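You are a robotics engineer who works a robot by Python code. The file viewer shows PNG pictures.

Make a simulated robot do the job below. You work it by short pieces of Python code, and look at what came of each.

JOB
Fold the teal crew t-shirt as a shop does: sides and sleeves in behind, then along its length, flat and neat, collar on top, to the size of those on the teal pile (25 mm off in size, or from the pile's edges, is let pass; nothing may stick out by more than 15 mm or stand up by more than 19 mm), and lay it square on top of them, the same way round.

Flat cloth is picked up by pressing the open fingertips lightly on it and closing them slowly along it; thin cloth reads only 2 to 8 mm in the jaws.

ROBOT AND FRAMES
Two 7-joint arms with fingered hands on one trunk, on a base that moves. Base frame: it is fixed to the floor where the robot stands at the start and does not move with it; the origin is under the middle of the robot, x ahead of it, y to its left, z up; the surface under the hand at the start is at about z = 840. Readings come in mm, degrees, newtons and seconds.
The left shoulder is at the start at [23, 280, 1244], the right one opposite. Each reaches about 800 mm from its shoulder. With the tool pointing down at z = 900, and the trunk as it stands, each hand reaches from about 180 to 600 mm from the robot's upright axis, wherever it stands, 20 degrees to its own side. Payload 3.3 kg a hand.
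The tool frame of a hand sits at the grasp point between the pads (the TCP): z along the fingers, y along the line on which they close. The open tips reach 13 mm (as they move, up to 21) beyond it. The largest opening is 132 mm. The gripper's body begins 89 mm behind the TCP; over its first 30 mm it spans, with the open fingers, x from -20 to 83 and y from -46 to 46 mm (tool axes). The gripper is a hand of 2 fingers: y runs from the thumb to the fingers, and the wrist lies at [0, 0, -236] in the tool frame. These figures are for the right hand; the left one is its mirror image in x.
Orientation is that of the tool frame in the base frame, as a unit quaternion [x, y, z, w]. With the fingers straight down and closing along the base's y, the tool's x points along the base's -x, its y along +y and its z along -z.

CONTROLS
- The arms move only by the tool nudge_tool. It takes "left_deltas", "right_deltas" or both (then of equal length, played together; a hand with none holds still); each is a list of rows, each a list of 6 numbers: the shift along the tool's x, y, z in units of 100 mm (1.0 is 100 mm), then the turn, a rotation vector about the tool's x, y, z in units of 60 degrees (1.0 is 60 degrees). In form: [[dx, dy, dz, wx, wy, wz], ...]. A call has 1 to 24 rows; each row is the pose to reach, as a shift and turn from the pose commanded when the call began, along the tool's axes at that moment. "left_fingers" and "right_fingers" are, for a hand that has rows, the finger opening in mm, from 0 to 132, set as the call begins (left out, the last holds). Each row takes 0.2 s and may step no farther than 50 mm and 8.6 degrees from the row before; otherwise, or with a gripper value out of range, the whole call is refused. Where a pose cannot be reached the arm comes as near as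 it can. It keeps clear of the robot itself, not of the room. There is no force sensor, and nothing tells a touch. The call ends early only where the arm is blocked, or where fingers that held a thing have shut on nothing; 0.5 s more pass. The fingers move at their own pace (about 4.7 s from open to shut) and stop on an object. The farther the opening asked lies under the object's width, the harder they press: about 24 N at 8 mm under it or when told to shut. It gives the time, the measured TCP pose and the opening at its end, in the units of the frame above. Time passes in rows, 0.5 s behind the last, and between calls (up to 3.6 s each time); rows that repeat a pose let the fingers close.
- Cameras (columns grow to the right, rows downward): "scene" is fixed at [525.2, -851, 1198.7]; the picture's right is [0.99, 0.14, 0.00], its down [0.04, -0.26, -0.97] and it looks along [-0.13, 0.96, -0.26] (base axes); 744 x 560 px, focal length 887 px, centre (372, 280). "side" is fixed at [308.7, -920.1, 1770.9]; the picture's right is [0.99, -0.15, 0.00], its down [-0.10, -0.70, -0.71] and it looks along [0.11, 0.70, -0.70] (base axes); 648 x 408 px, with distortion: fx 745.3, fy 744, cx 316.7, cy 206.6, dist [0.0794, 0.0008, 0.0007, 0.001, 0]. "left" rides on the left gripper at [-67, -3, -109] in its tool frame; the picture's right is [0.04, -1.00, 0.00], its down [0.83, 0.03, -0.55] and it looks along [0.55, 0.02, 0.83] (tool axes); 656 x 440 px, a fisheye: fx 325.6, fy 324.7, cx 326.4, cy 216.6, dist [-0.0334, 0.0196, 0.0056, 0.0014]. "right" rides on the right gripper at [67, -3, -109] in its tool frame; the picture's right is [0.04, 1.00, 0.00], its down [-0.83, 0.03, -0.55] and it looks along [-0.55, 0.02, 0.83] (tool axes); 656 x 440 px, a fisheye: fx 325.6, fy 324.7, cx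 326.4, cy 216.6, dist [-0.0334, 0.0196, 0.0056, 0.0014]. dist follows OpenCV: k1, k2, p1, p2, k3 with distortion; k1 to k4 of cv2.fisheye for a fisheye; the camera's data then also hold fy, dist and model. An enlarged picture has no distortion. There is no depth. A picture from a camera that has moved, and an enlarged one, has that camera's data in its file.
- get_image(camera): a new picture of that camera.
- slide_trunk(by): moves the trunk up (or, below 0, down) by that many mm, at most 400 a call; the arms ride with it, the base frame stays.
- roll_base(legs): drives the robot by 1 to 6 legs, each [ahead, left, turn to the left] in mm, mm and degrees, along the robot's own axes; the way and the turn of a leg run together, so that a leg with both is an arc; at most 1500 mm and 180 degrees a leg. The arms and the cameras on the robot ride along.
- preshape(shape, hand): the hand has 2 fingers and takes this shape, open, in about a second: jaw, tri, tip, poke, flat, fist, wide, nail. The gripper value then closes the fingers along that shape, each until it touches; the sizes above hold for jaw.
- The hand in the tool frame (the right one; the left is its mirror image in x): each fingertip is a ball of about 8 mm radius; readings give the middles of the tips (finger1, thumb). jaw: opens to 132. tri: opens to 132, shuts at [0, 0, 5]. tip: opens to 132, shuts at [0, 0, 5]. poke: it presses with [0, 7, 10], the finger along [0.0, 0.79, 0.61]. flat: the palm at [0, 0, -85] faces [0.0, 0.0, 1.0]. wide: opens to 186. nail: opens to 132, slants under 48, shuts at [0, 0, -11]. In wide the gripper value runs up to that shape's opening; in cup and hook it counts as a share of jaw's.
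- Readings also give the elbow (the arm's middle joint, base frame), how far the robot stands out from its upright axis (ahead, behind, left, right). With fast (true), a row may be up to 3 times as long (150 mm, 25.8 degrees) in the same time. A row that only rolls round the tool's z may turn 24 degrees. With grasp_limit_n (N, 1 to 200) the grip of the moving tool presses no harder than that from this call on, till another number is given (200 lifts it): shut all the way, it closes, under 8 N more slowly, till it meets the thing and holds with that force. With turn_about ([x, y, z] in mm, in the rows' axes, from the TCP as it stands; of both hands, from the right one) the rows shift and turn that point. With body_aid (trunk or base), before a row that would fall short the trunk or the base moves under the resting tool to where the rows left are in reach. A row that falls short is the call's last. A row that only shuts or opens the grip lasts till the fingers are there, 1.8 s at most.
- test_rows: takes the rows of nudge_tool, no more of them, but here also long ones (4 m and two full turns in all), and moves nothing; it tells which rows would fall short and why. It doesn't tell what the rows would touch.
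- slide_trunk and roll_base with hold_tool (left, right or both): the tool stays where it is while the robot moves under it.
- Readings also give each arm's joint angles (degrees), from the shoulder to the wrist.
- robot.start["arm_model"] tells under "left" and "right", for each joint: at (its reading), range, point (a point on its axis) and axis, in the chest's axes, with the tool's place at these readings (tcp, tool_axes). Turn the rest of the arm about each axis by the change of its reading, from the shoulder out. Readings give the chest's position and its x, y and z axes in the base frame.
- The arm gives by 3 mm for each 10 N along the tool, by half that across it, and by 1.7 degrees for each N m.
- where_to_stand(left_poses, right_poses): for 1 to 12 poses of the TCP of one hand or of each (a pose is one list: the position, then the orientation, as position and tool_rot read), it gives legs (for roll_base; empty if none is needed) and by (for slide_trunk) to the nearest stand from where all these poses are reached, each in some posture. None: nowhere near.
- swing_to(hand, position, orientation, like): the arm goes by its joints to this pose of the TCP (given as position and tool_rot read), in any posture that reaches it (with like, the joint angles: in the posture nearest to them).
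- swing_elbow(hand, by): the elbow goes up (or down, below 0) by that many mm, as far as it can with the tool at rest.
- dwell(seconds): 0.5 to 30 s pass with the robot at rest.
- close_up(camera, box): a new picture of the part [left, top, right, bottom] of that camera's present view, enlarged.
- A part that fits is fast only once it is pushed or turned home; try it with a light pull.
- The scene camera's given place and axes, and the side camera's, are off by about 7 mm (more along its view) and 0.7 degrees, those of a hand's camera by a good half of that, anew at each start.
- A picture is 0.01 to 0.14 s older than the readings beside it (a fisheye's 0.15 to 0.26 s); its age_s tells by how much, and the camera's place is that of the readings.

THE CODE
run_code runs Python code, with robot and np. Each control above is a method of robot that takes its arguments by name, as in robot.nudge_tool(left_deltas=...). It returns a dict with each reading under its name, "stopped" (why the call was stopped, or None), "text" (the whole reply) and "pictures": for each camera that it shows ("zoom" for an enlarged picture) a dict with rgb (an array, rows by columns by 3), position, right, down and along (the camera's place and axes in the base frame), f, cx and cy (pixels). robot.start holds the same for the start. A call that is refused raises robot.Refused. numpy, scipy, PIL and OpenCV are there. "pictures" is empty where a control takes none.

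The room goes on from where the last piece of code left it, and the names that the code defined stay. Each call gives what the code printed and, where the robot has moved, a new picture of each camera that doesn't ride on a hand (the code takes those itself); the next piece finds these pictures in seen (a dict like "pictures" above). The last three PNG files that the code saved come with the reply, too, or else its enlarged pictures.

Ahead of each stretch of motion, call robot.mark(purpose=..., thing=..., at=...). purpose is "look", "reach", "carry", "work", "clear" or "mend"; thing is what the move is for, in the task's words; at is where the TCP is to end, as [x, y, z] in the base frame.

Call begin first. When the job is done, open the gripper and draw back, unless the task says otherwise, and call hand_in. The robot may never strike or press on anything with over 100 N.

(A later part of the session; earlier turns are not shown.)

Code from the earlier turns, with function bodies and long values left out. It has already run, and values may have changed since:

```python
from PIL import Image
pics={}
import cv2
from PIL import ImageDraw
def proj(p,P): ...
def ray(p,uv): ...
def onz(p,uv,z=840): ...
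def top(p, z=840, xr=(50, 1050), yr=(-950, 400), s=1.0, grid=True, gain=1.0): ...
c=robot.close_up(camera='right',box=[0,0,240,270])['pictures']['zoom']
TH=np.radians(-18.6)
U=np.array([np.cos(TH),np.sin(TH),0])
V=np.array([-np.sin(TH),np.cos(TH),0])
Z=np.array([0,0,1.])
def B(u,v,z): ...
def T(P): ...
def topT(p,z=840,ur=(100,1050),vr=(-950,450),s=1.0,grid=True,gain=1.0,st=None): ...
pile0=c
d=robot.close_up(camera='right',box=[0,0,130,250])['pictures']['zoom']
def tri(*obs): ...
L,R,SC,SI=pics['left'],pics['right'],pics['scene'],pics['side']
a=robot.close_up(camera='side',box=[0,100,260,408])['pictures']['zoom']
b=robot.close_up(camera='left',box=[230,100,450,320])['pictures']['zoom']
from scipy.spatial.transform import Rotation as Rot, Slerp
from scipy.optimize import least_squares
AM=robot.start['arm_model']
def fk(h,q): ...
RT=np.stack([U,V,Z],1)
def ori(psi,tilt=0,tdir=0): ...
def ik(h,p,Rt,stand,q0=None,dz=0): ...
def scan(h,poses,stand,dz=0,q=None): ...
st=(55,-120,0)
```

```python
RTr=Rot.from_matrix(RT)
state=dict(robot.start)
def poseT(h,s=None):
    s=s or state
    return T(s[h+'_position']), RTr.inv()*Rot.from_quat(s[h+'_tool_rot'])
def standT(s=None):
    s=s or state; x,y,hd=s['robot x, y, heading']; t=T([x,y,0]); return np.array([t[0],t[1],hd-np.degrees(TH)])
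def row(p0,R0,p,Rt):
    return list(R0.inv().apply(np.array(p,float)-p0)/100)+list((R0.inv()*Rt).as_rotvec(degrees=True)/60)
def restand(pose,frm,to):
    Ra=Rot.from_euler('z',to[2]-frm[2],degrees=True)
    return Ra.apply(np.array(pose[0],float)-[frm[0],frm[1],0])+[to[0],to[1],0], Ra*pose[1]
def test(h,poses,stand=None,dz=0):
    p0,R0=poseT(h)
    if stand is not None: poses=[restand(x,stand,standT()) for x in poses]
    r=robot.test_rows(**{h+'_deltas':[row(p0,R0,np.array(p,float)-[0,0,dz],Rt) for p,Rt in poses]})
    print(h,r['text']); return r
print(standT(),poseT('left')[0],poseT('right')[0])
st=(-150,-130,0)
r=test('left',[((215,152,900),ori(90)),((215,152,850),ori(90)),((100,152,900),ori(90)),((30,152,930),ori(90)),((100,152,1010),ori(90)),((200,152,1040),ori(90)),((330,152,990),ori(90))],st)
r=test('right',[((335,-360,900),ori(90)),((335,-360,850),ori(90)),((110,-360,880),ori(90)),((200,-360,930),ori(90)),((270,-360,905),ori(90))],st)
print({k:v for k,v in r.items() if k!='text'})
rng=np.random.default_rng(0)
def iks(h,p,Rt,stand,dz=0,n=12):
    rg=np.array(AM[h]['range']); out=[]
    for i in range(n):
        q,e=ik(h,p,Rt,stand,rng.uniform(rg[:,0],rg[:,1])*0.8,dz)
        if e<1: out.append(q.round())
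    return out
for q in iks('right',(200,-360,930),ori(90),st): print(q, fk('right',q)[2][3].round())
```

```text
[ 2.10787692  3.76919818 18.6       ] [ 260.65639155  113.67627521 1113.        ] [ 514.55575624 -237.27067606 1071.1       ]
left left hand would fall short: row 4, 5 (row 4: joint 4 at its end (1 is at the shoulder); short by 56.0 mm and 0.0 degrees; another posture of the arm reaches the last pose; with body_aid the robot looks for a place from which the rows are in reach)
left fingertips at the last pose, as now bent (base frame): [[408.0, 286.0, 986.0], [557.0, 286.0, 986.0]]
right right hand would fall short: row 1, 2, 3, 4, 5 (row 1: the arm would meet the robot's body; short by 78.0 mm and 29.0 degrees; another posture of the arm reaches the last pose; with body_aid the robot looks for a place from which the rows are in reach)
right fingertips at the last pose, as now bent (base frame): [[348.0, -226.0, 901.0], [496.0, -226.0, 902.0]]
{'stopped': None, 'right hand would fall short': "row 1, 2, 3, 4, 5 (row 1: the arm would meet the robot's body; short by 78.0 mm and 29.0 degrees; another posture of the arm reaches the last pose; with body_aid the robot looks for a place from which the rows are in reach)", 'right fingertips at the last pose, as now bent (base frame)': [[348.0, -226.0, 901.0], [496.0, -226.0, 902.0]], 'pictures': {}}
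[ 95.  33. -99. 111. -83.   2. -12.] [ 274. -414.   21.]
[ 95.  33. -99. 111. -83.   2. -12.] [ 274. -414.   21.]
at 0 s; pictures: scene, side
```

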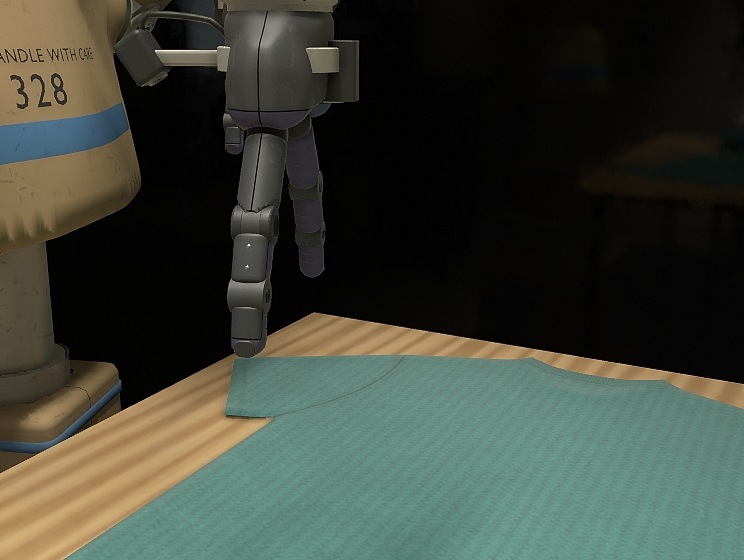

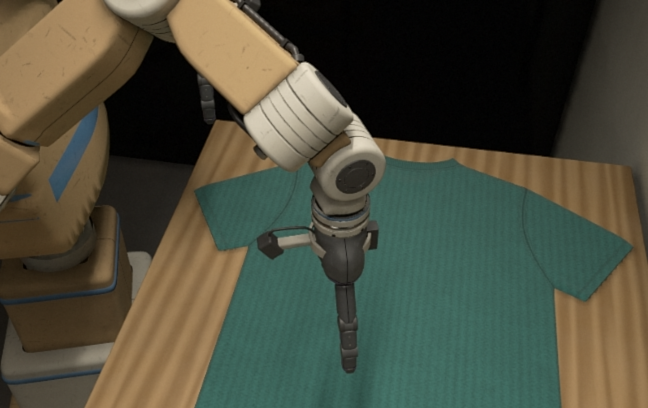

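```python
q0=[105,40,-120,105,-65,5,-30]
st=(-170,-130,0)
scan('left',[((215,152,900),ori(90)),((215,152,850),ori(90)),((100,152,880),ori(90)),((10,152,900),ori(90)),((-10,152,890),ori(90,10,180)),((100,152,1000),ori(90,15,180)),((200,152,1040),ori(90)),((320,152,990),ori(90))],st,q=q0)
scan('right',[((335,-360,900),ori(90)),((335,-360,850),ori(90)),((110,-360,880),ori(90)),((200,-360,930),ori(90)),((270,-360,905),ori(90))],st,q=q0)
print()
st=(55,-120,0)
scan('left',[((320,152,990),ori(90)),((420,152,865),ori(90,15,180)),((700,140,850),ori(0,40)),((480,140,1050),ori(0,20)),((250,140,870),ori(0,0))],st,dz=0,q=q0)
scan('right',[((270,-360,905),ori(90)),((300,-360,860),ori(90,15,180)),((575,-365,850),ori(180,20)),((380,-365,860),ori(180,30))],st,dz=0,q=q0)
```

```text
left [215 152 900] [ 103.   36. -120.  101.  -66.    6.  -26.] err 0.0
left [215 152 850] [  96.   34. -122.   97.  -61.    1.  -28.] err 0.0
left [100 152 880] [ 102.   43. -123.  131.  -65.  -10.   -7.] err 0.0
left [ 10 152 900] [ 116.   34. -146.  143.  -47.  -10.    2.] err 28.7
left [-10 152 890] [ 114.   34. -146.  143.  -47.   -6.    2.] err 10.9
left [ 100  152 1000] [ 134.   32. -140.  123.  -55.   33.  -11.] err 0.0
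left [ 200  152 1040] [ 139.   29. -140.  112.  -55.   30.  -16.] err 0.0
left [320 152 990] [ 119.   14. -146.   72.  -50.   40.  -32.] err 0.0
right [ 335 -360  900] [ 100.    6. -133.   53.  -59.   31.  -38.] err 0.0
right [ 335 -360  850] [  93.    4. -136.   47.  -55.   31.  -38.] err 0.0
right [ 110 -360  880] [ 108.   26. -131.  128.  -54.   -7.    4.] err 0.0
right [ 200 -360  930] [ 115.   24. -130.  108.  -56.   12.   -9.] err 0.0
right [ 270 -360  905] [ 109.   16. -134.   85.  -52.   20.  -21.] err 0.0

left [320 152 990] [ 122.   44. -115.  140.  -72.   12.    3.] err 0.0
left [420 152 865] [ 101.   23. -132.   84.  -61.   26.  -31.] err 0.0
left [700 140 850] [  90.   11. -146.   56.  -19.   -8. -118.] err 0.0
left [ 480  140 1050] [ 143.   26. -144.  120.  -44.    8.  -97.] err 0.0
left [250 140 870] [ 110.   25. -146.  143.  -44.  -21.  -81.] err 7.7
right [ 270 -360  905] [ 121.   16. -146.  143.  -38.  -11.   15.] err 6.2
right [ 300 -360  860] [ 111.   19. -146.  119.  -38.   11.   -1.] err 0.0
right [ 575 -365  850] [ 103.   14. -146.   82.  -32.   -1. -108.] err 0.0
right [ 380 -365  860] [ 101.   14. -146.  136.  -54.  -55.  -66.] err 0.0
at 0 s; pictures: none, as the robot has not moved
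```

```python
def leg_to(target,cur=None):
    cur=standT() if cur is None else cur
    th=target[2]-cur[2]; d=np.array([target[0]-cur[0],target[1]-cur[1],0])
    l=Rot.from_euler('z',-(cur[2]+th/2),degrees=True).apply(d)/np.sinc(np.radians(th/2)/np.pi)
    return [float(l[0]),float(l[1]),float(th)]
def upd(r,show=True):
    for k,v in r.items():
        if k!='pictures': state[k]=v
    if show:
        print('t',state.get('clock'),'stopped',r.get('stopped'),'stand',standT().round(1),'chest z',state['chest position'][2])
        for h in('left','right'):
            p,Rt=poseT(h); print(' ',h,p.round(1),'z-axis',Rt.as_matrix()[:,2].round(2),'y-axis',Rt.as_matrix()[:,1].round(2),'gap',state[h+'_finger_gap'],state[h+'_fingertips'],np.round(state[h+'_joint angles']))
    return r
def pic(c): return robot.get_image(camera=c)['pictures'][c]
def Bl(u,v,z): return [float(x) for x in B(u,v,z).round(1)]
A=(-180,-130,5)
robot.mark(purpose='reach',thing='teal t-shirt, near sleeve and hem corner',at=Bl(335,-360,850))
r=upd(robot.roll_base(legs=[leg_to(A)]))
R1=pic('right'); L1=pic('left')
Image.fromarray(R1['rgb']).resize((1312,880),Image.LANCZOS).save('a.png')
Image.fromarray(L1['rgb']).resize((1312,880),Image.LANCZOS).save('b.png')
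topT(R1,z=840,ur=(100,1000),vr=(-1300,100),s=1).save('c.png')
```

```text
t 2.1 stopped None stand [-186.7 -135.3    5.2] chest z 1243.1
  left [  95.6  -85.7 1113.3] z-axis [-0.  0. -1.] y-axis [-0.09  1.    0.  ] gap 132.0 [[0.2, 73.9, 5.0], [-0.8, -75.3, 5.3]] [134.  -3. -97. 102. -69.  40. -70.]
  right [ 261.9 -485.7 1071.4] z-axis [-0.  0. -1.] y-axis [-0.09  1.    0.  ] gap 132.0 [[-0.1, 74.6, 5.1], [0.4, -74.7, 5.5]] [131. -13. 124.  94.  64.  37. 102.]
at 2 s; pictures: scene, side, a.png, b.png, c.png
```

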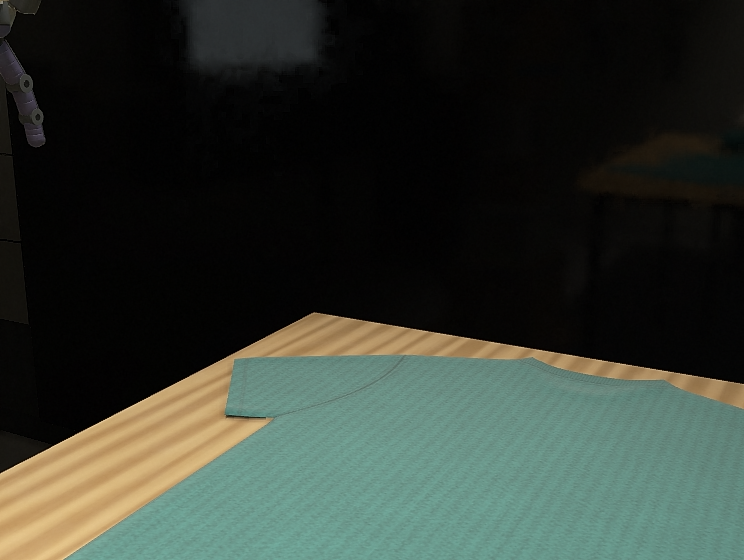

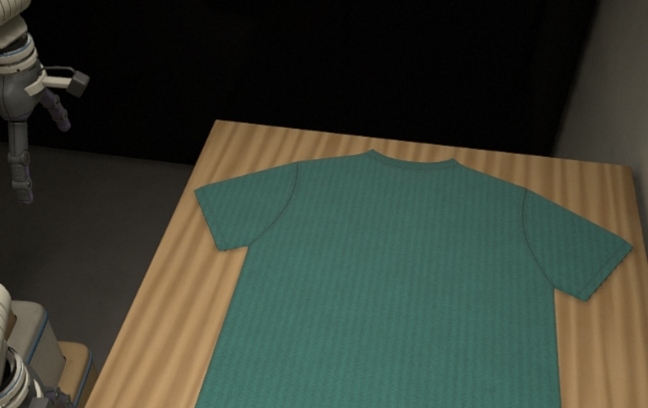

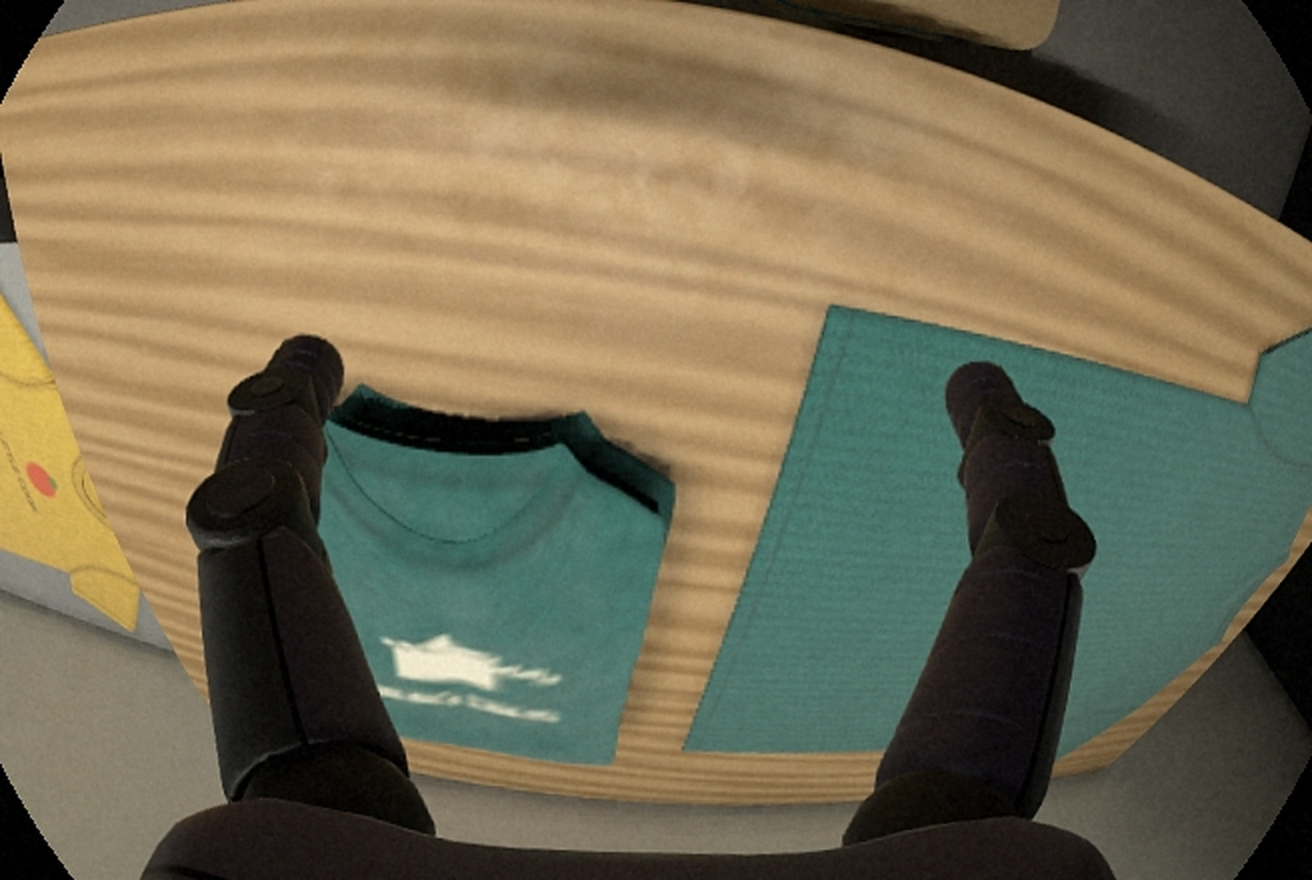

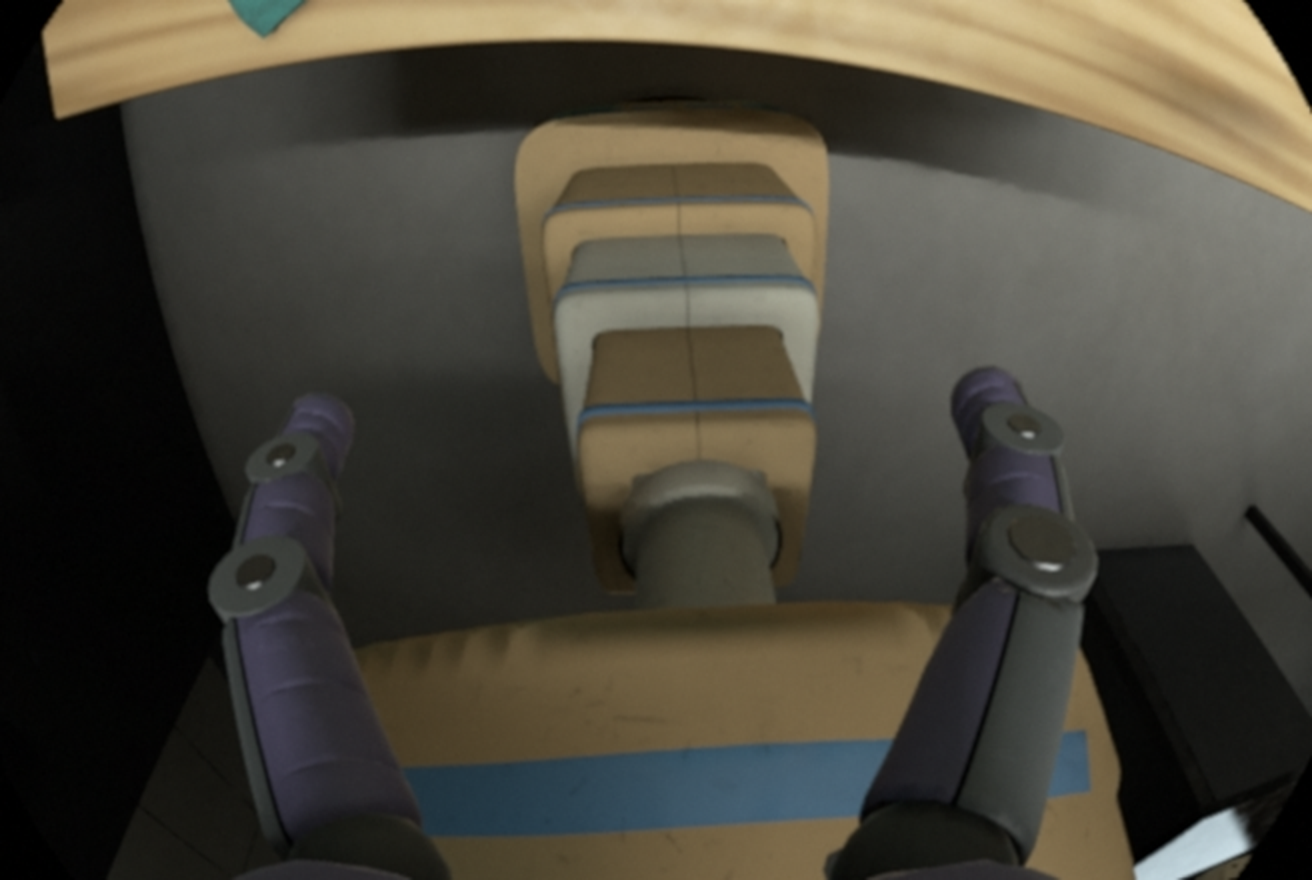

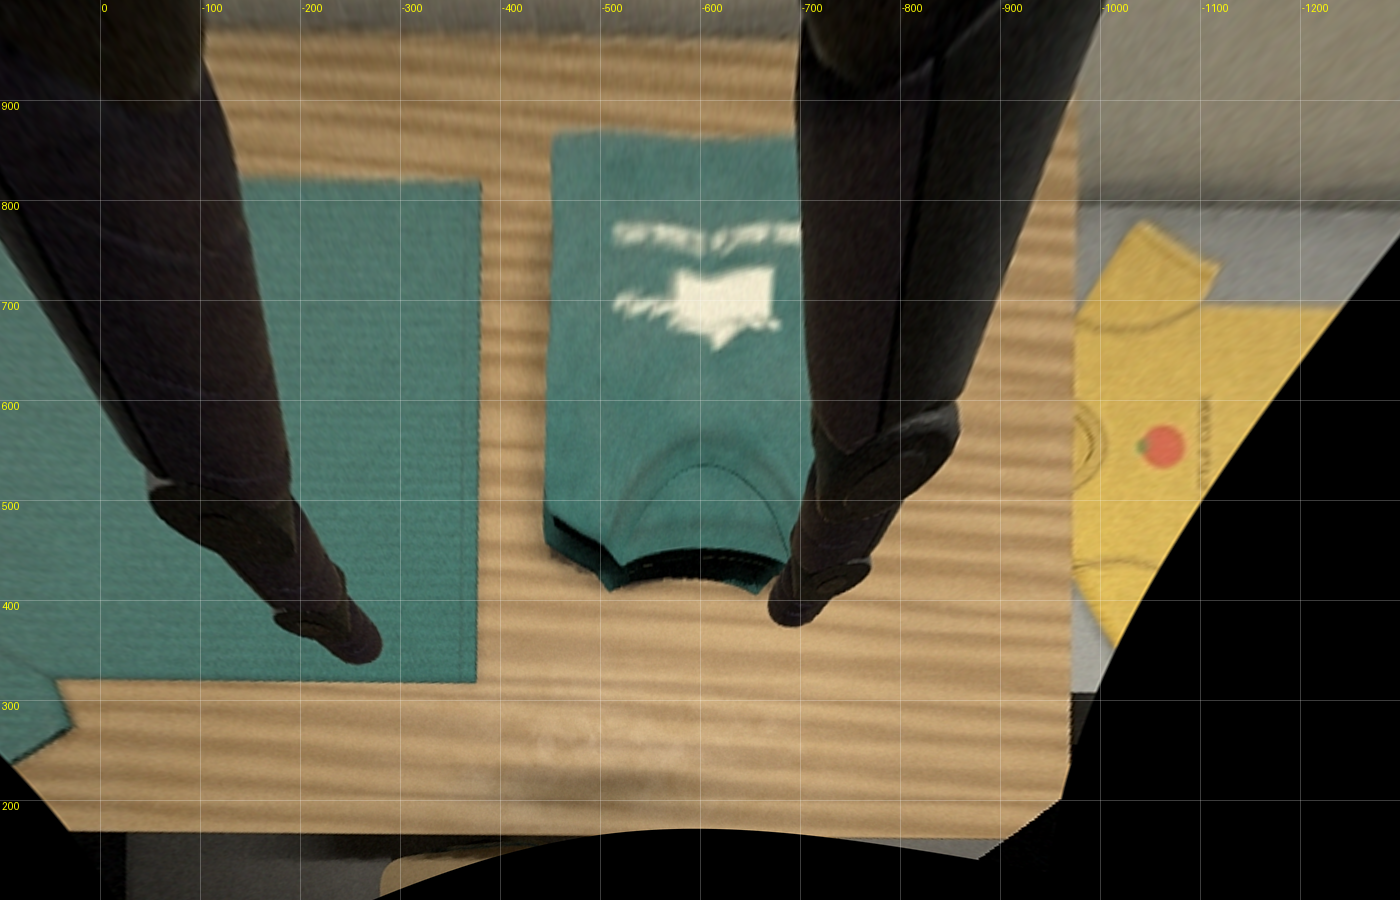

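```python
R1z=robot.close_up(camera='right',box=[140,170,360,400])['pictures']['zoom']
Image.fromarray(R1z['rgb']).save('a.png')
def g(I): return np.asarray(I.convert('L'),float)
best=[]
for z in range(855,905,3):
    a=g(topT(pile0,z=z,ur=(580,740),vr=(-680,-490),s=1,grid=False)); b=g(topT(R1z,z=z,ur=(560,760),vr=(-700,-470),s=1,grid=False))
    m=cv2.matchTemplate(b.astype('f4'),a.astype('f4'),cv2.TM_CCOEFF_NORMED); _,mx,_,loc=cv2.minMaxLoc(m); print(z,round(mx,3),loc[0]-20,loc[1]-20)
Lz=robot.close_up(camera='left',box=[0,0,200,120])['pictures']['zoom']
Image.fromarray(np.clip(Lz['rgb']*1.8,0,255).astype('u1')).save('b.png')
SI1=pic('side'); SC1=pic('scene')
topT(SI1,z=840,ur=(150,1000),vr=(-300,400),s=1.4).save('c.png')
```

```text
855 0.593 -20 -20
858 0.685 -20 -20
861 0.778 -20 -20
864 0.862 -20 -20
867 0.931 -20 -20
870 0.971 -17 -20
873 0.975 -15 -19
876 0.976 -12 -16
879 0.976 -10 -13
882 0.975 -7 -11
885 0.969 -6 -8
888 0.947 -5 -5
891 0.923 -2 -2
894 0.903 0 0
897 0.886 3 3
900 0.871 6 6
903 0.859 8 8
at 2 s; pictures: a.png, b.png, c.png
```

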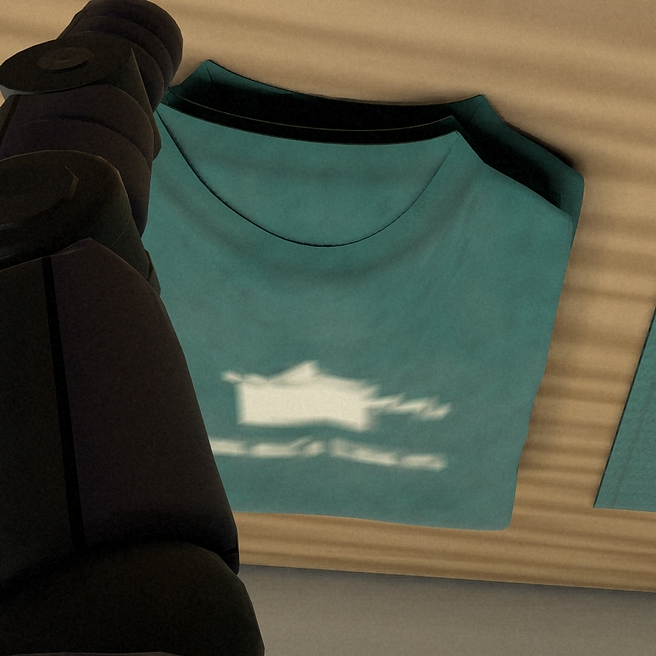

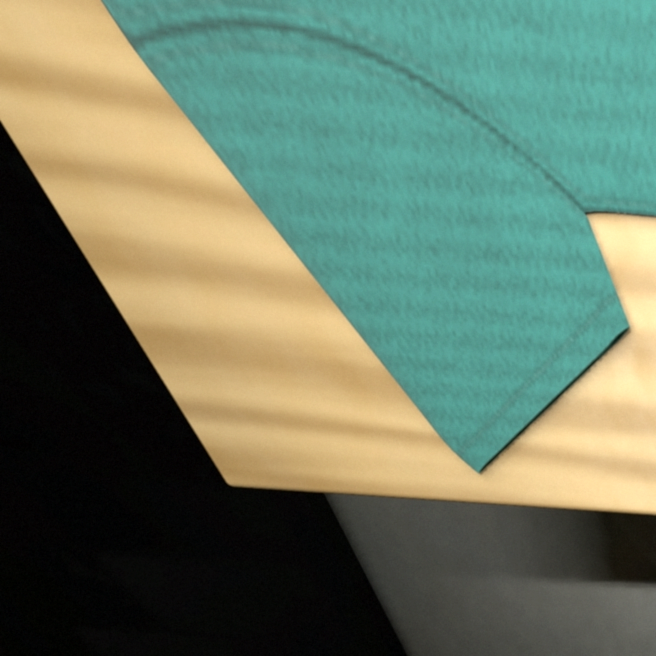

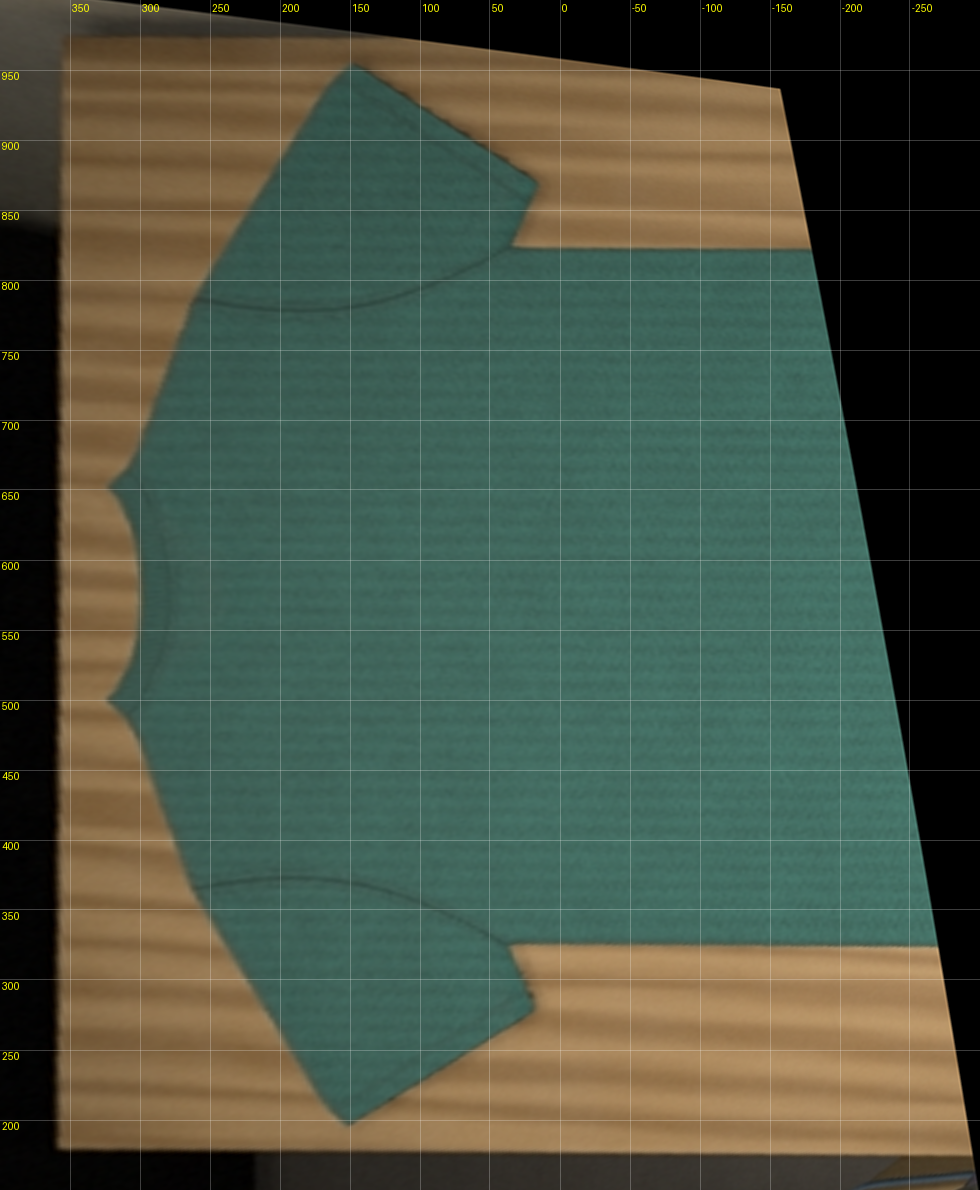

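```python
a=topT(pile0,z=892,ur=(370,810),vr=(-770,-420),s=2); b=topT(R1,z=892,ur=(370,810),vr=(-770,-420),s=2)
W=Image.new('RGB',(1400,880)); W.paste(a,(0,0)); W.paste(b,(700,0)); W.save('a.png')
a=topT(Lz,z=842,ur=(150,400),vr=(-20,280),s=2.3); b=topT(R1,z=842,ur=(150,400),vr=(-500,-200),s=2.3)
W=Image.new('RGB',(1400,580)); W.paste(a,(0,0)); W.paste(b,(700,0)); W.save('b.png')
print(T(onz(Lz,(481,472),842)),T(onz(L,(276.5,125),842)),T(onz(R1,(415,152.5),842)),T(onz(pile0,(499,116),842)))
```

```text
[191.63166296 159.38287822 842.        ] [193.99810061 159.230449   842.        ] [ 317.50928393 -375.56220136  842.        ] [ 317.79049974 -375.97667636  842.        ]
at 2 s; pictures: a.png, b.png
```

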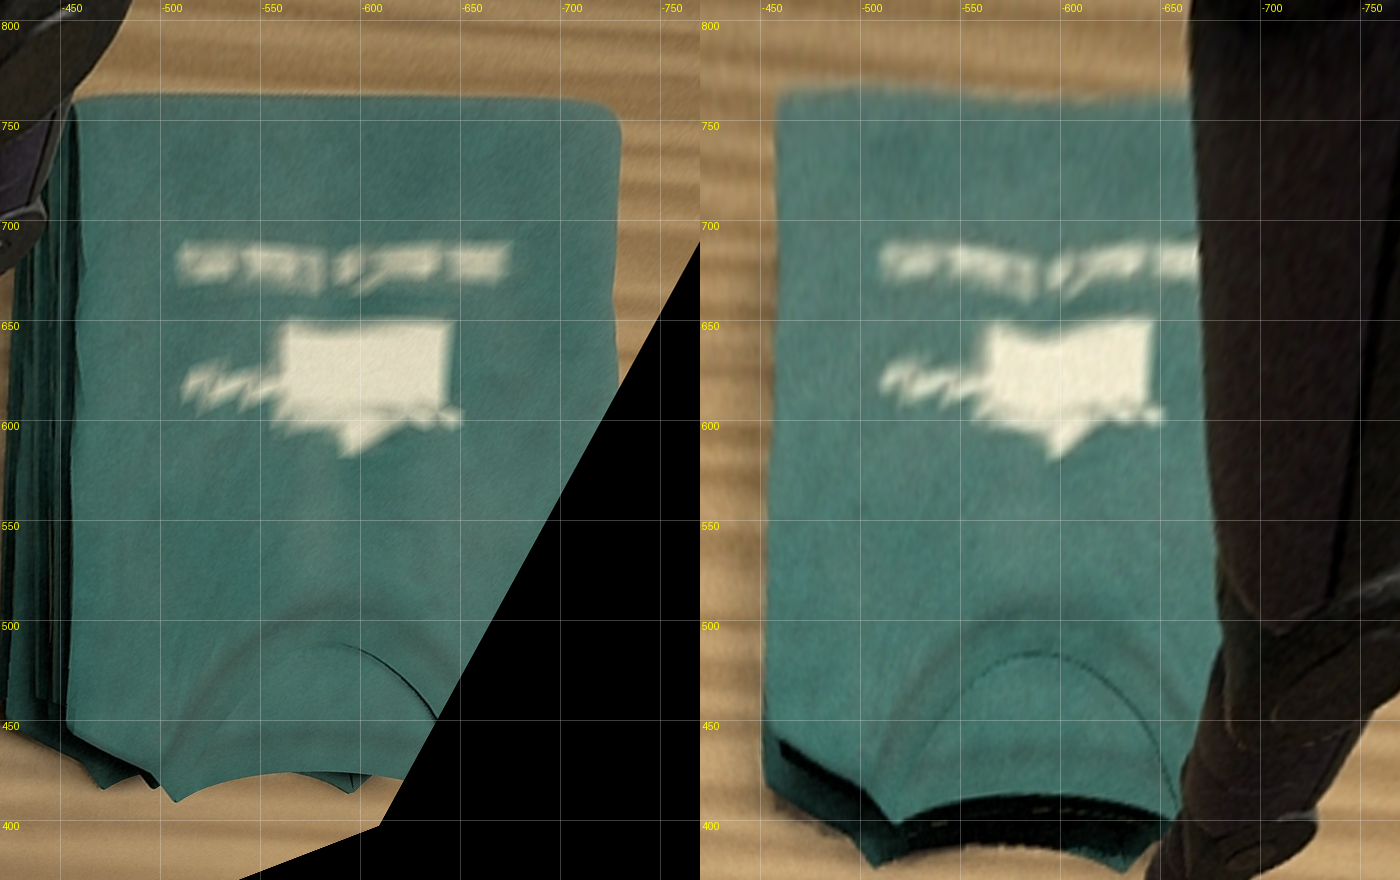

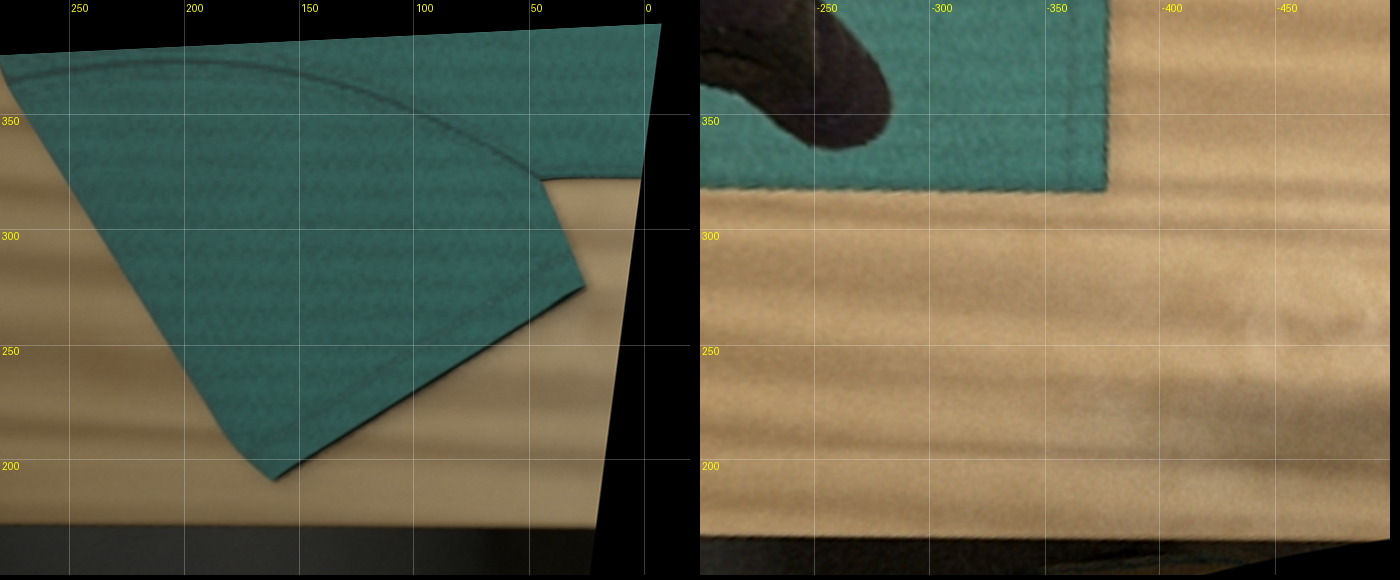

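```python
def quatB(Rt): return [float(x) for x in (RTr*Rt).as_quat()]
qR,e=ik('right',(340,-357,990),ori(90),standT(),[100,10,-125,60,-60,30,-38]); print(qR.round(),e)
robot.mark(purpose='reach',thing='teal t-shirt, near hem corner',at=Bl(340,-357,990))
try:
    r=upd(robot.swing_to(hand='right',position=Bl(340,-357,990),orientation=quatB(ori(90)),like=[float(x) for x in qR]))
    print(r['text'])
except robot.Refused as e: print('refused',e)
```

```text
[ 111.   12. -131.   57.  -69.   36.  -40.] 0.0010666810286446777
refused it found no way there; nothing moved
at 2 s; pictures: scene, side
```

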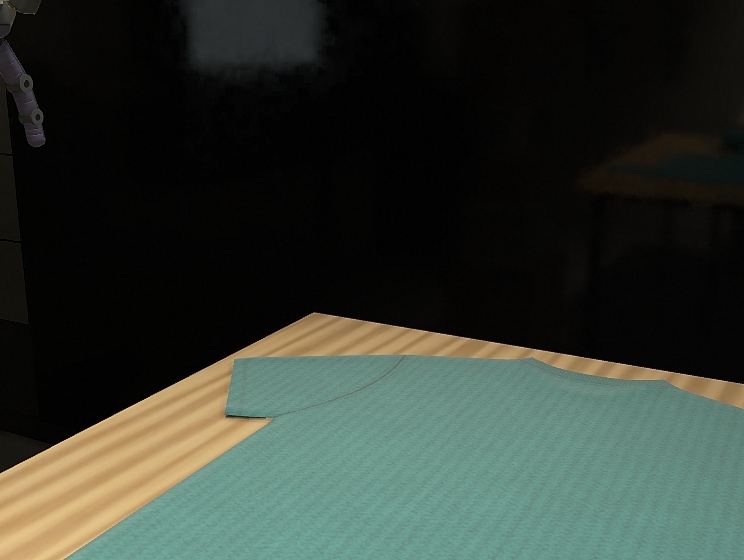

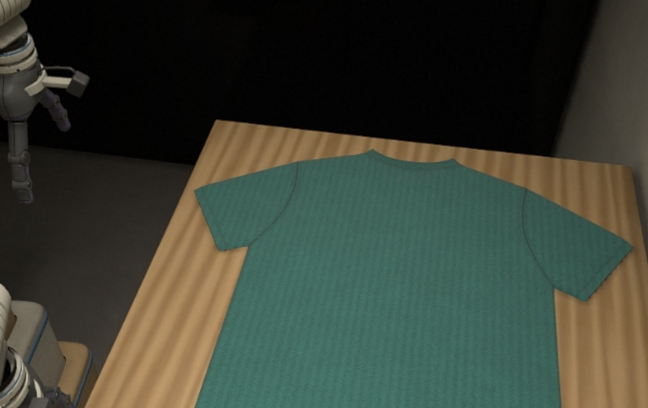

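```python
def fkT(h,q,s=None):
    s=s or state
    Rc=np.array(s['chest axes']).T; c=np.array(s['chest position'])
    a,Rm,pts=fk(h,q)
    return T(c+Rc@a), RTr.inv()*Rot.from_matrix(Rc@Rm), [T(c+Rc@p) for p in pts]
qa=np.array(state['right_joint angles'],float); qb=qR.copy()
print(fkT('right',qa)[0],poseT('right')[0])
def seg(q1,q2,n=13):
    P=np.array([fkT('right',q1+(q2-q1)*t)[0] for t in np.linspace(0,1,n)])
    a,b=P[0],P[-1]; t=np.clip((P-a)@(b-a)/((b-a)@(b-a)),0,1)
    dev=np.linalg.norm(P-(a+t[:,None]*(b-a)),axis=1).max()
    return dev,min(a[2],b[2])-P[:,2].min(),np.linalg.norm(np.diff(P,axis=0),axis=1).sum(),P
print(seg(qa,qb)[:3]); print(seg(qa,qb)[3].round())
from scipy.optimize import minimize
rg=np.array(AM['right']['range'])
def cost(q):
    c=0
    for x,y in((qa,q),(q,qb)):
        d,s,l,P=seg(x,y,9); c+=l+10*max(0,d-150)+10*max(0,s-20)+10*max(0,990-P[:,2].min())+0.5*np.abs(x-y).sum()
    return c
res=[]
for q0_ in ([80,0,0,20,0,-20,30],[70,10,0,10,0,0,30],[110,0,60,10,30,40,60],[100,0,-60,10,-30,40,0]):
    s=minimize(cost,q0_,method='Powell',bounds=list(zip(rg[:,0]+8,rg[:,1]-8)),options=dict(maxfev=1500))
    res.append((s.fun,s.x)); print(round(s.fun),s.x.round(),np.round(seg(qa,s.x)[:3]),np.round(seg(s.x,qb)[:3]),fkT('right',s.x)[0].round())
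```

```text
[ 258.32927736 -484.8496775  1074.80482855] [ 261.90876098 -485.73233465 1071.4       ]
(np.float64(852.5234114374313), np.float64(0.0), np.float64(2673.3682833908815))
[[ 2.580e+02 -4.850e+02  1.075e+03]
 [ 2.480e+02 -6.680e+02  1.164e+03]
 [ 1.730e+02 -7.970e+02  1.312e+03]
 [ 6.100e+01 -8.330e+02  1.491e+03]
 [-5.100e+01 -7.580e+02  1.662e+03]
 [-1.220e+02 -5.890e+02  1.784e+03]
 [-1.290e+02 -3.680e+02  1.825e+03]
 [-6.700e+01 -1.540e+02  1.772e+03]
 [ 4.500e+01 -1.000e+00  1.634e+03]
 [ 1.750e+02  5.100e+01  1.443e+03]
 [ 2.850e+02 -7.000e+00  1.244e+03]
 [ 3.460e+02 -1.560e+02  1.081e+03]
 [ 3.460e+02 -3.540e+02  9.900e+02]]
5598 [121.  49.   0.  19.   0. -20.  40.] [ 154.    0. 1042.] [ 427.    0. 1357.] [ 324. -968. 1581.]
5703 [124.  67. -48.  10.  51. 107.  73.] [ 256.    0. 1209.] [ 335.    0. 1118.] [  95. -739. 1579.]
4894 [144. -15.  89.  10.  30.  -4. -18.] [221.   0. 909.] [ 275.    0. 1668.] [ 416. -232. 1755.]
3272 [ 45.  92.   6.  10. -30.  47. -30.] [ 160.    8. 1137.] [ 198.    4. 1052.] [  150. -1052.  1370.]
at 2 s; pictures: none, as the robot has not moved
```

```python
def ikfix(h,p,Rt,j3,q0):
    rg=np.array(AM[h]['range']); idx=[0,1,3,4,5,6]
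    def full(x): q=np.zeros(7); q[idx]=x; q[2]=j3; return q
    def f(x):
        a,Rm,_=fkT(h,full(x)); return np.r_[a-p,200*(Rm*Rt.inv()).as_rotvec(),0.001*(x-np.array(q0)[idx])]
    s=least_squares(f,np.clip(np.array(q0,float)[idx],rg[idx,0]+1.1,rg[idx,1]-1.1),bounds=(rg[idx,0]+1,rg[idx,1]-1)); return full(s.x),np.linalg.norm(s.fun[:6])
for p,Rt in ((np.array([262,-486,1071.]),ori(5)),(np.array([370,-490,990.]),ori(30,15))):
    q=qa.copy()
    for j3 in range(124,-140,-24):
        q,e=ikfix('right',p,Rt,j3,q); print(q.round(),round(e,1),fkT('right',q)[2][3].round())
    print()
def cost(q):
    c=0
    for x,y in((qa,q),(q,qb)):
        d,s,l,P=seg(x,y,9); c+=l+10*max(0,d-160)+10*max(0,s-25)+10*max(0,960-P[:,2].min())
    return c
for q0_ in ([60,0,0,40,0,-90,30],[70,10,0,10,0,-60,30],[70,0,20,20,20,-70,40],[70,0,-20,20,-20,-70,20]):
    s=minimize(cost,q0_,method='SLSQP',bounds=list(zip(rg[:,0]+8,rg[:,1]-8)),options=dict(maxiter=80,eps=0.05))
    print(round(s.fun),s.x.round(),np.round(seg(qa,s.x)[:3]),np.round(seg(s.x,qb)[:3]),fkT('right',s.x)[0].round())
```

```text
[130. -12. 124.  92.  64.  37. 103.] 0.0 [  94. -353. 1415.]
[117. -21. 100.  95.  83.  22. 106.] 17.5 [ 111. -310. 1363.]
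[ 95. -22.  76.  88.  83.   5. 112.] 121.7 [ 135. -304. 1270.]
[ 73. -22.  52.  79.  83. -15. 134.] 183.0 [ 126. -300. 1176.]
[ 47. -22.  28. 100.  83. -40. 145.] 209.5 [  71. -297. 1072.]
[ 19. -22.   4. 127.  83. -49. 158.] 216.0 [ -34. -296.  995.]
[ -0. -22. -20. 142.  83. -33. 165.] 235.2 [-124. -293.  977.]
[-13. -22. -44. 143.  83.  -9. 171.] 271.1 [-189. -290.  984.]
[-27. -22. -68. 143.  83.  15. 171.] 322.8 [-258. -290. 1008.]
[-43. -22. -92. 143.  83.  37. 171.] 376.0 [-326. -295. 1056.]
[ -65.  -22. -116.  143.   76.   56.  171.] 415.5 [-389. -303. 1148.]

[113.  -9. 124.  78.  58.  15.  84.] 0.0 [ 137. -367. 1341.]
[102. -12. 100.  71.  77.   0.  96.] 0.0 [ 147. -351. 1293.]
[ 87. -20.  76.  74.  83. -16. 105.] 30.5 [ 140. -313. 1233.]
[ 70. -22.  52.  75.  83. -32. 120.] 68.3 [ 123. -301. 1163.]
[ 91.   7.  28.   4.  83. -63. 152.] 35.1 [ 155. -436. 1270.]
[ 82.   7.   4.  16.  83. -89. 154.] 36.0 [ 157. -423. 1228.]
[  70.   13.  -20.   37.   83. -114.  163.] 31.2 [ 145. -445. 1165.]
[  70.   10.  -44.   36.   83. -114.  171.] 75.7 [ 146. -419. 1161.]
[  70.    7.  -68.   35.   83. -114.  171.] 154.8 [ 141. -399. 1149.]
[  68.    8.  -92.   39.   83. -114.  171.] 238.0 [ 134. -402. 1128.]
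[  82.   50. -116.  113.   83. -114.  171.] 305.6 [  85. -602. 1201.]

3259 [ 73.  19. 130.  10. -13. -83.  32.] [164.  25. 559.] [ 322.    0. 1125.] [ 513. -435. 1169.]
3289 [ 79.  24. 118.  10.   0. -85.  30.] [160.  11. 564.] [ 322.    0. 1209.] [ 510. -466. 1197.]
2901 [ 86.   3. 138.  13.  -4. -86.  39.] [217.   8. 667.] [ 209.    0. 1224.] [ 499. -281. 1317.]
3751 [128.   9.  52.  11.  43. -75.  20.] [220.   0. 789.] [ 257.    0. 1442.] [ 477. -380. 1483.]
at 2 s; pictures: none, as the robot has not moved
```

```python
def fkv(h,Q):
    m=AM[h]; Q=np.atleast_2d(Q); x=np.tile(np.array(m['tcp'],float),(len(Q),1))
    for i in range(6,-1,-1):
        p=np.array(m['point'][i]); a=np.array(m['axis'][i]); a=a/np.linalg.norm(a); th=np.radians(Q[:,i]-m['at'][i])[:,None]
        d=x-p; x=p+d*np.cos(th)+np.cross(a,d)*np.sin(th)+a*(d@a)[:,None]*(1-np.cos(th))
    Rc=np.array(state['chest axes']).T
    return (x@Rc.T+np.array(state['chest position']))@RT
def segv(Q1,Q2,n=11):
    t=np.linspace(0,1,n)[None,:,None]; P=fkv('right',(Q1[:,None]+(Q2-Q1)[:,None]*t).reshape(-1,7)).reshape(len(Q1),n,3)
    a,b=P[:,:1],P[:,-1:]; ab=b-a; tt=np.clip(((P-a)*ab).sum(-1)/np.maximum((ab*ab).sum(-1),1e-6),0,1)
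    dev=np.linalg.norm(P-(a+tt[...,None]*ab),axis=-1).max(1)
    return dev,np.minimum(a[:,0,2],b[:,0,2])-P[...,2].min(1),np.linalg.norm(np.diff(P,axis=1),axis=-1).sum(1),P[...,2].min(1)
from scipy.optimize import differential_evolution
def mk(k):
    def c(X):
        X=X.T; N=len(X); Qs=[np.tile(qa,(N,1))]+[X[:,7*i:7*i+7] for i in range(k)]+[np.tile(qb,(N,1))]; c=0
        for x,y in zip(Qs[:-1],Qs[1:]):
            d,s,l,zm=segv(x,y); c=c+l+20*np.maximum(0,d-170)+20*np.maximum(0,s-30)+20*np.maximum(0,960-zm)+0.3*np.abs(x-y).sum(1)
        return c
    return c
sol={}
for k in (1,2):
  for seed in (0,1):
    s=differential_evolution(mk(k),list(zip(rg[:,0]+6,rg[:,1]-6))*k,vectorized=True,updating='deferred',seed=seed,maxiter=500,popsize=12,polish=False,tol=1e-3)
    Qs=[qa]+list(s.x.reshape(k,7))+[qb]; sol[k,seed]=Qs; print(k,round(s.fun))
    for x,y in zip(Qs[:-1],Qs[1:]): print('  ',y.round(),fkv('right',y)[0].round(),np.round(segv(x[None],y[None])).ravel())
```

```text
1 1884
   [ 22.  47. 111.   8. -77. -39.  92.] [ 297. -783.  970.] [170.  10. 690. 961.]
   [ 111.   12. -131.   57.  -69.   36.  -40.] [ 346. -354.  990.] [170.   6. 857. 964.]
1 1884
   [ 23.  48. 111.   8. -76. -43. -13.] [ 298. -783.  969.] [170.   8. 689. 961.]
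   [ 111.   12. -131.   57.  -69.   36.  -40.] [ 346. -354.  990.] [170.   7. 856. 962.]
2 832
   [  70.    5.  103.   47.   78. -107.   35.] [ 438. -416. 1030.] [  44.   13.  300. 1017.]
   [  70.    5.  -70.   47.  -78. -107.  -39.] [ 438. -415. 1029.] [   0.    0.    2. 1029.]
   [ 111.   12. -131.   57.  -69.   36.  -40.] [ 346. -354.  990.] [ 81.  30. 217. 960.]
2 832
   [  70.    4.  104.   47.   78. -107.    8.] [ 439. -406. 1031.] [  46.   14.  305. 1017.]
   [  71.    4.  -72.   47.  -78. -107.  -38.] [ 439. -405. 1032.] [   0.    0.    2. 1031.]
   [ 111.   12. -131.   57.  -69.   36.  -40.] [ 346. -354.  990.] [ 78.  30. 212. 960.]
at 2 s; pictures: none, as the robot has not moved
```

```python
Qs=[qa,np.array([70,5,103,47,70,-107,40.]),np.array([70,5,-70,47,-70,-107,-39.]),qb]
for x,y in zip(Qs[:-1],Qs[1:]):
    print('seg',np.round(segv(x[None],y[None])).ravel())
    for t in np.linspace(0,1,6):
        p,Rt,pts=fkT('right',x+(y-x)*t); print('   ',p.round(),Rt.as_matrix()[:,2].round(2),'elbow',pts[3].round(),'wrist',pts[5].round())
print(np.round(segv(Qs[0][None],Qs[2][None])).ravel(),np.round(segv(Qs[1][None],Qs[3][None])).ravel())
```

```text
seg [  60.   10.  319. 1015.]
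    [ 258. -485. 1075.] [ 0.  0. -1.] elbow [  91. -351. 1418.] wrist [ 258. -485. 1311.]
    [ 369. -484. 1037.] [ 0.36  0.09 -0.93] elbow [ 126. -367. 1368.] wrist [ 284. -505. 1257.]
    [ 448. -470. 1019.] [ 0.63  0.23 -0.74] elbow [ 148. -384. 1311.] wrist [ 300. -524. 1195.]
    [ 487. -446. 1015.] [ 0.78  0.4  -0.48] elbow [ 157. -402. 1252.] wrist [ 303. -541. 1129.]
    [ 481. -421. 1018.] [ 0.8   0.57 -0.17] elbow [ 153. -421. 1192.] wrist [ 291. -556. 1058.]
    [ 437. -414. 1025.] [0.74 0.66 0.16] elbow [ 135. -441. 1135.] wrist [ 263. -569.  988.]
seg [   3.    0.    8. 1025.]
    [ 437. -414. 1025.] [0.74 0.66 0.16] elbow [ 135. -441. 1135.] wrist [ 263. -569.  988.]
    [ 438. -415. 1026.] [ 0.47  0.82 -0.33] elbow [ 141. -439. 1151.] wrist [ 328. -609. 1104.]
    [ 439. -415. 1027.] [ 0.23  0.51 -0.83] elbow [ 146. -428. 1163.] wrist [ 385. -536. 1222.]
    [ 439. -413. 1027.] [ 0.17 -0.11 -0.98] elbow [ 147. -412. 1167.] wrist [ 399. -387. 1259.]
    [ 438. -412. 1026.] [ 0.33 -0.65 -0.69] elbow [ 145. -396. 1162.] wrist [ 361. -259. 1189.]
    [ 437. -413. 1025.] [ 0.6  -0.78 -0.19] elbow [ 141. -387. 1149.] wrist [ 295. -230. 1070.]
seg [ 93.  30. 239. 961.]
    [ 437. -413. 1025.] [ 0.6  -0.78 -0.19] elbow [ 141. -387. 1149.] wrist [ 295. -230. 1070.]
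    [ 471. -377. 1000.] [ 0.7  -0.58 -0.42] elbow [ 150. -391. 1183.] wrist [ 307. -239. 1098.]
    [ 477. -348.  977.] [ 0.67 -0.39 -0.63] elbow [ 156. -398. 1218.] wrist [ 318. -256. 1126.]
    [ 453. -337.  962.] [ 0.52 -0.24 -0.82] elbow [ 157. -406. 1254.] wrist [ 330. -281. 1156.]
    [ 407. -343.  964.] [ 0.28 -0.12 -0.95] elbow [ 154. -416. 1289.] wrist [ 340. -314. 1189.]
    [ 346. -354.  990.] [ 0.  0. -1.] elbow [ 146. -427. 1324.] wrist [ 346. -354. 1227.]
[ 656.    0. 1950. 1025.] [ 547.    0. 1653.  990.]
at 2 s; pictures: none, as the robot has not moved
```

```python
Qs=[qa,np.array([77,5,103,47,70,-104,45.]),np.array([77,5,-70,47,-70,-104,-39.])]
robot.mark(purpose='reach',thing='teal t-shirt, near hem corner',at=Bl(340,-357,990))
try:
    for q in Qs[1:]:
        p,Rt,_=fkT('right',q)
        r=upd(robot.swing_to(hand='right',position=Bl(*p),orientation=quatB(Rt),like=[float(x) for x in q]))
    r=upd(robot.swing_to(hand='right',position=Bl(340,-357,990),orientation=quatB(ori(90)),like=[float(x) for x in qR]))
except robot.Refused as e: print('refused',e)
R2=pic('right'); Image.fromarray(R2['rgb']).resize((1312,880),Image.LANCZOS).save('a.png')
```

```text
refused it found no way there; nothing moved
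at 2 s; pictures: scene, side, a.png
```

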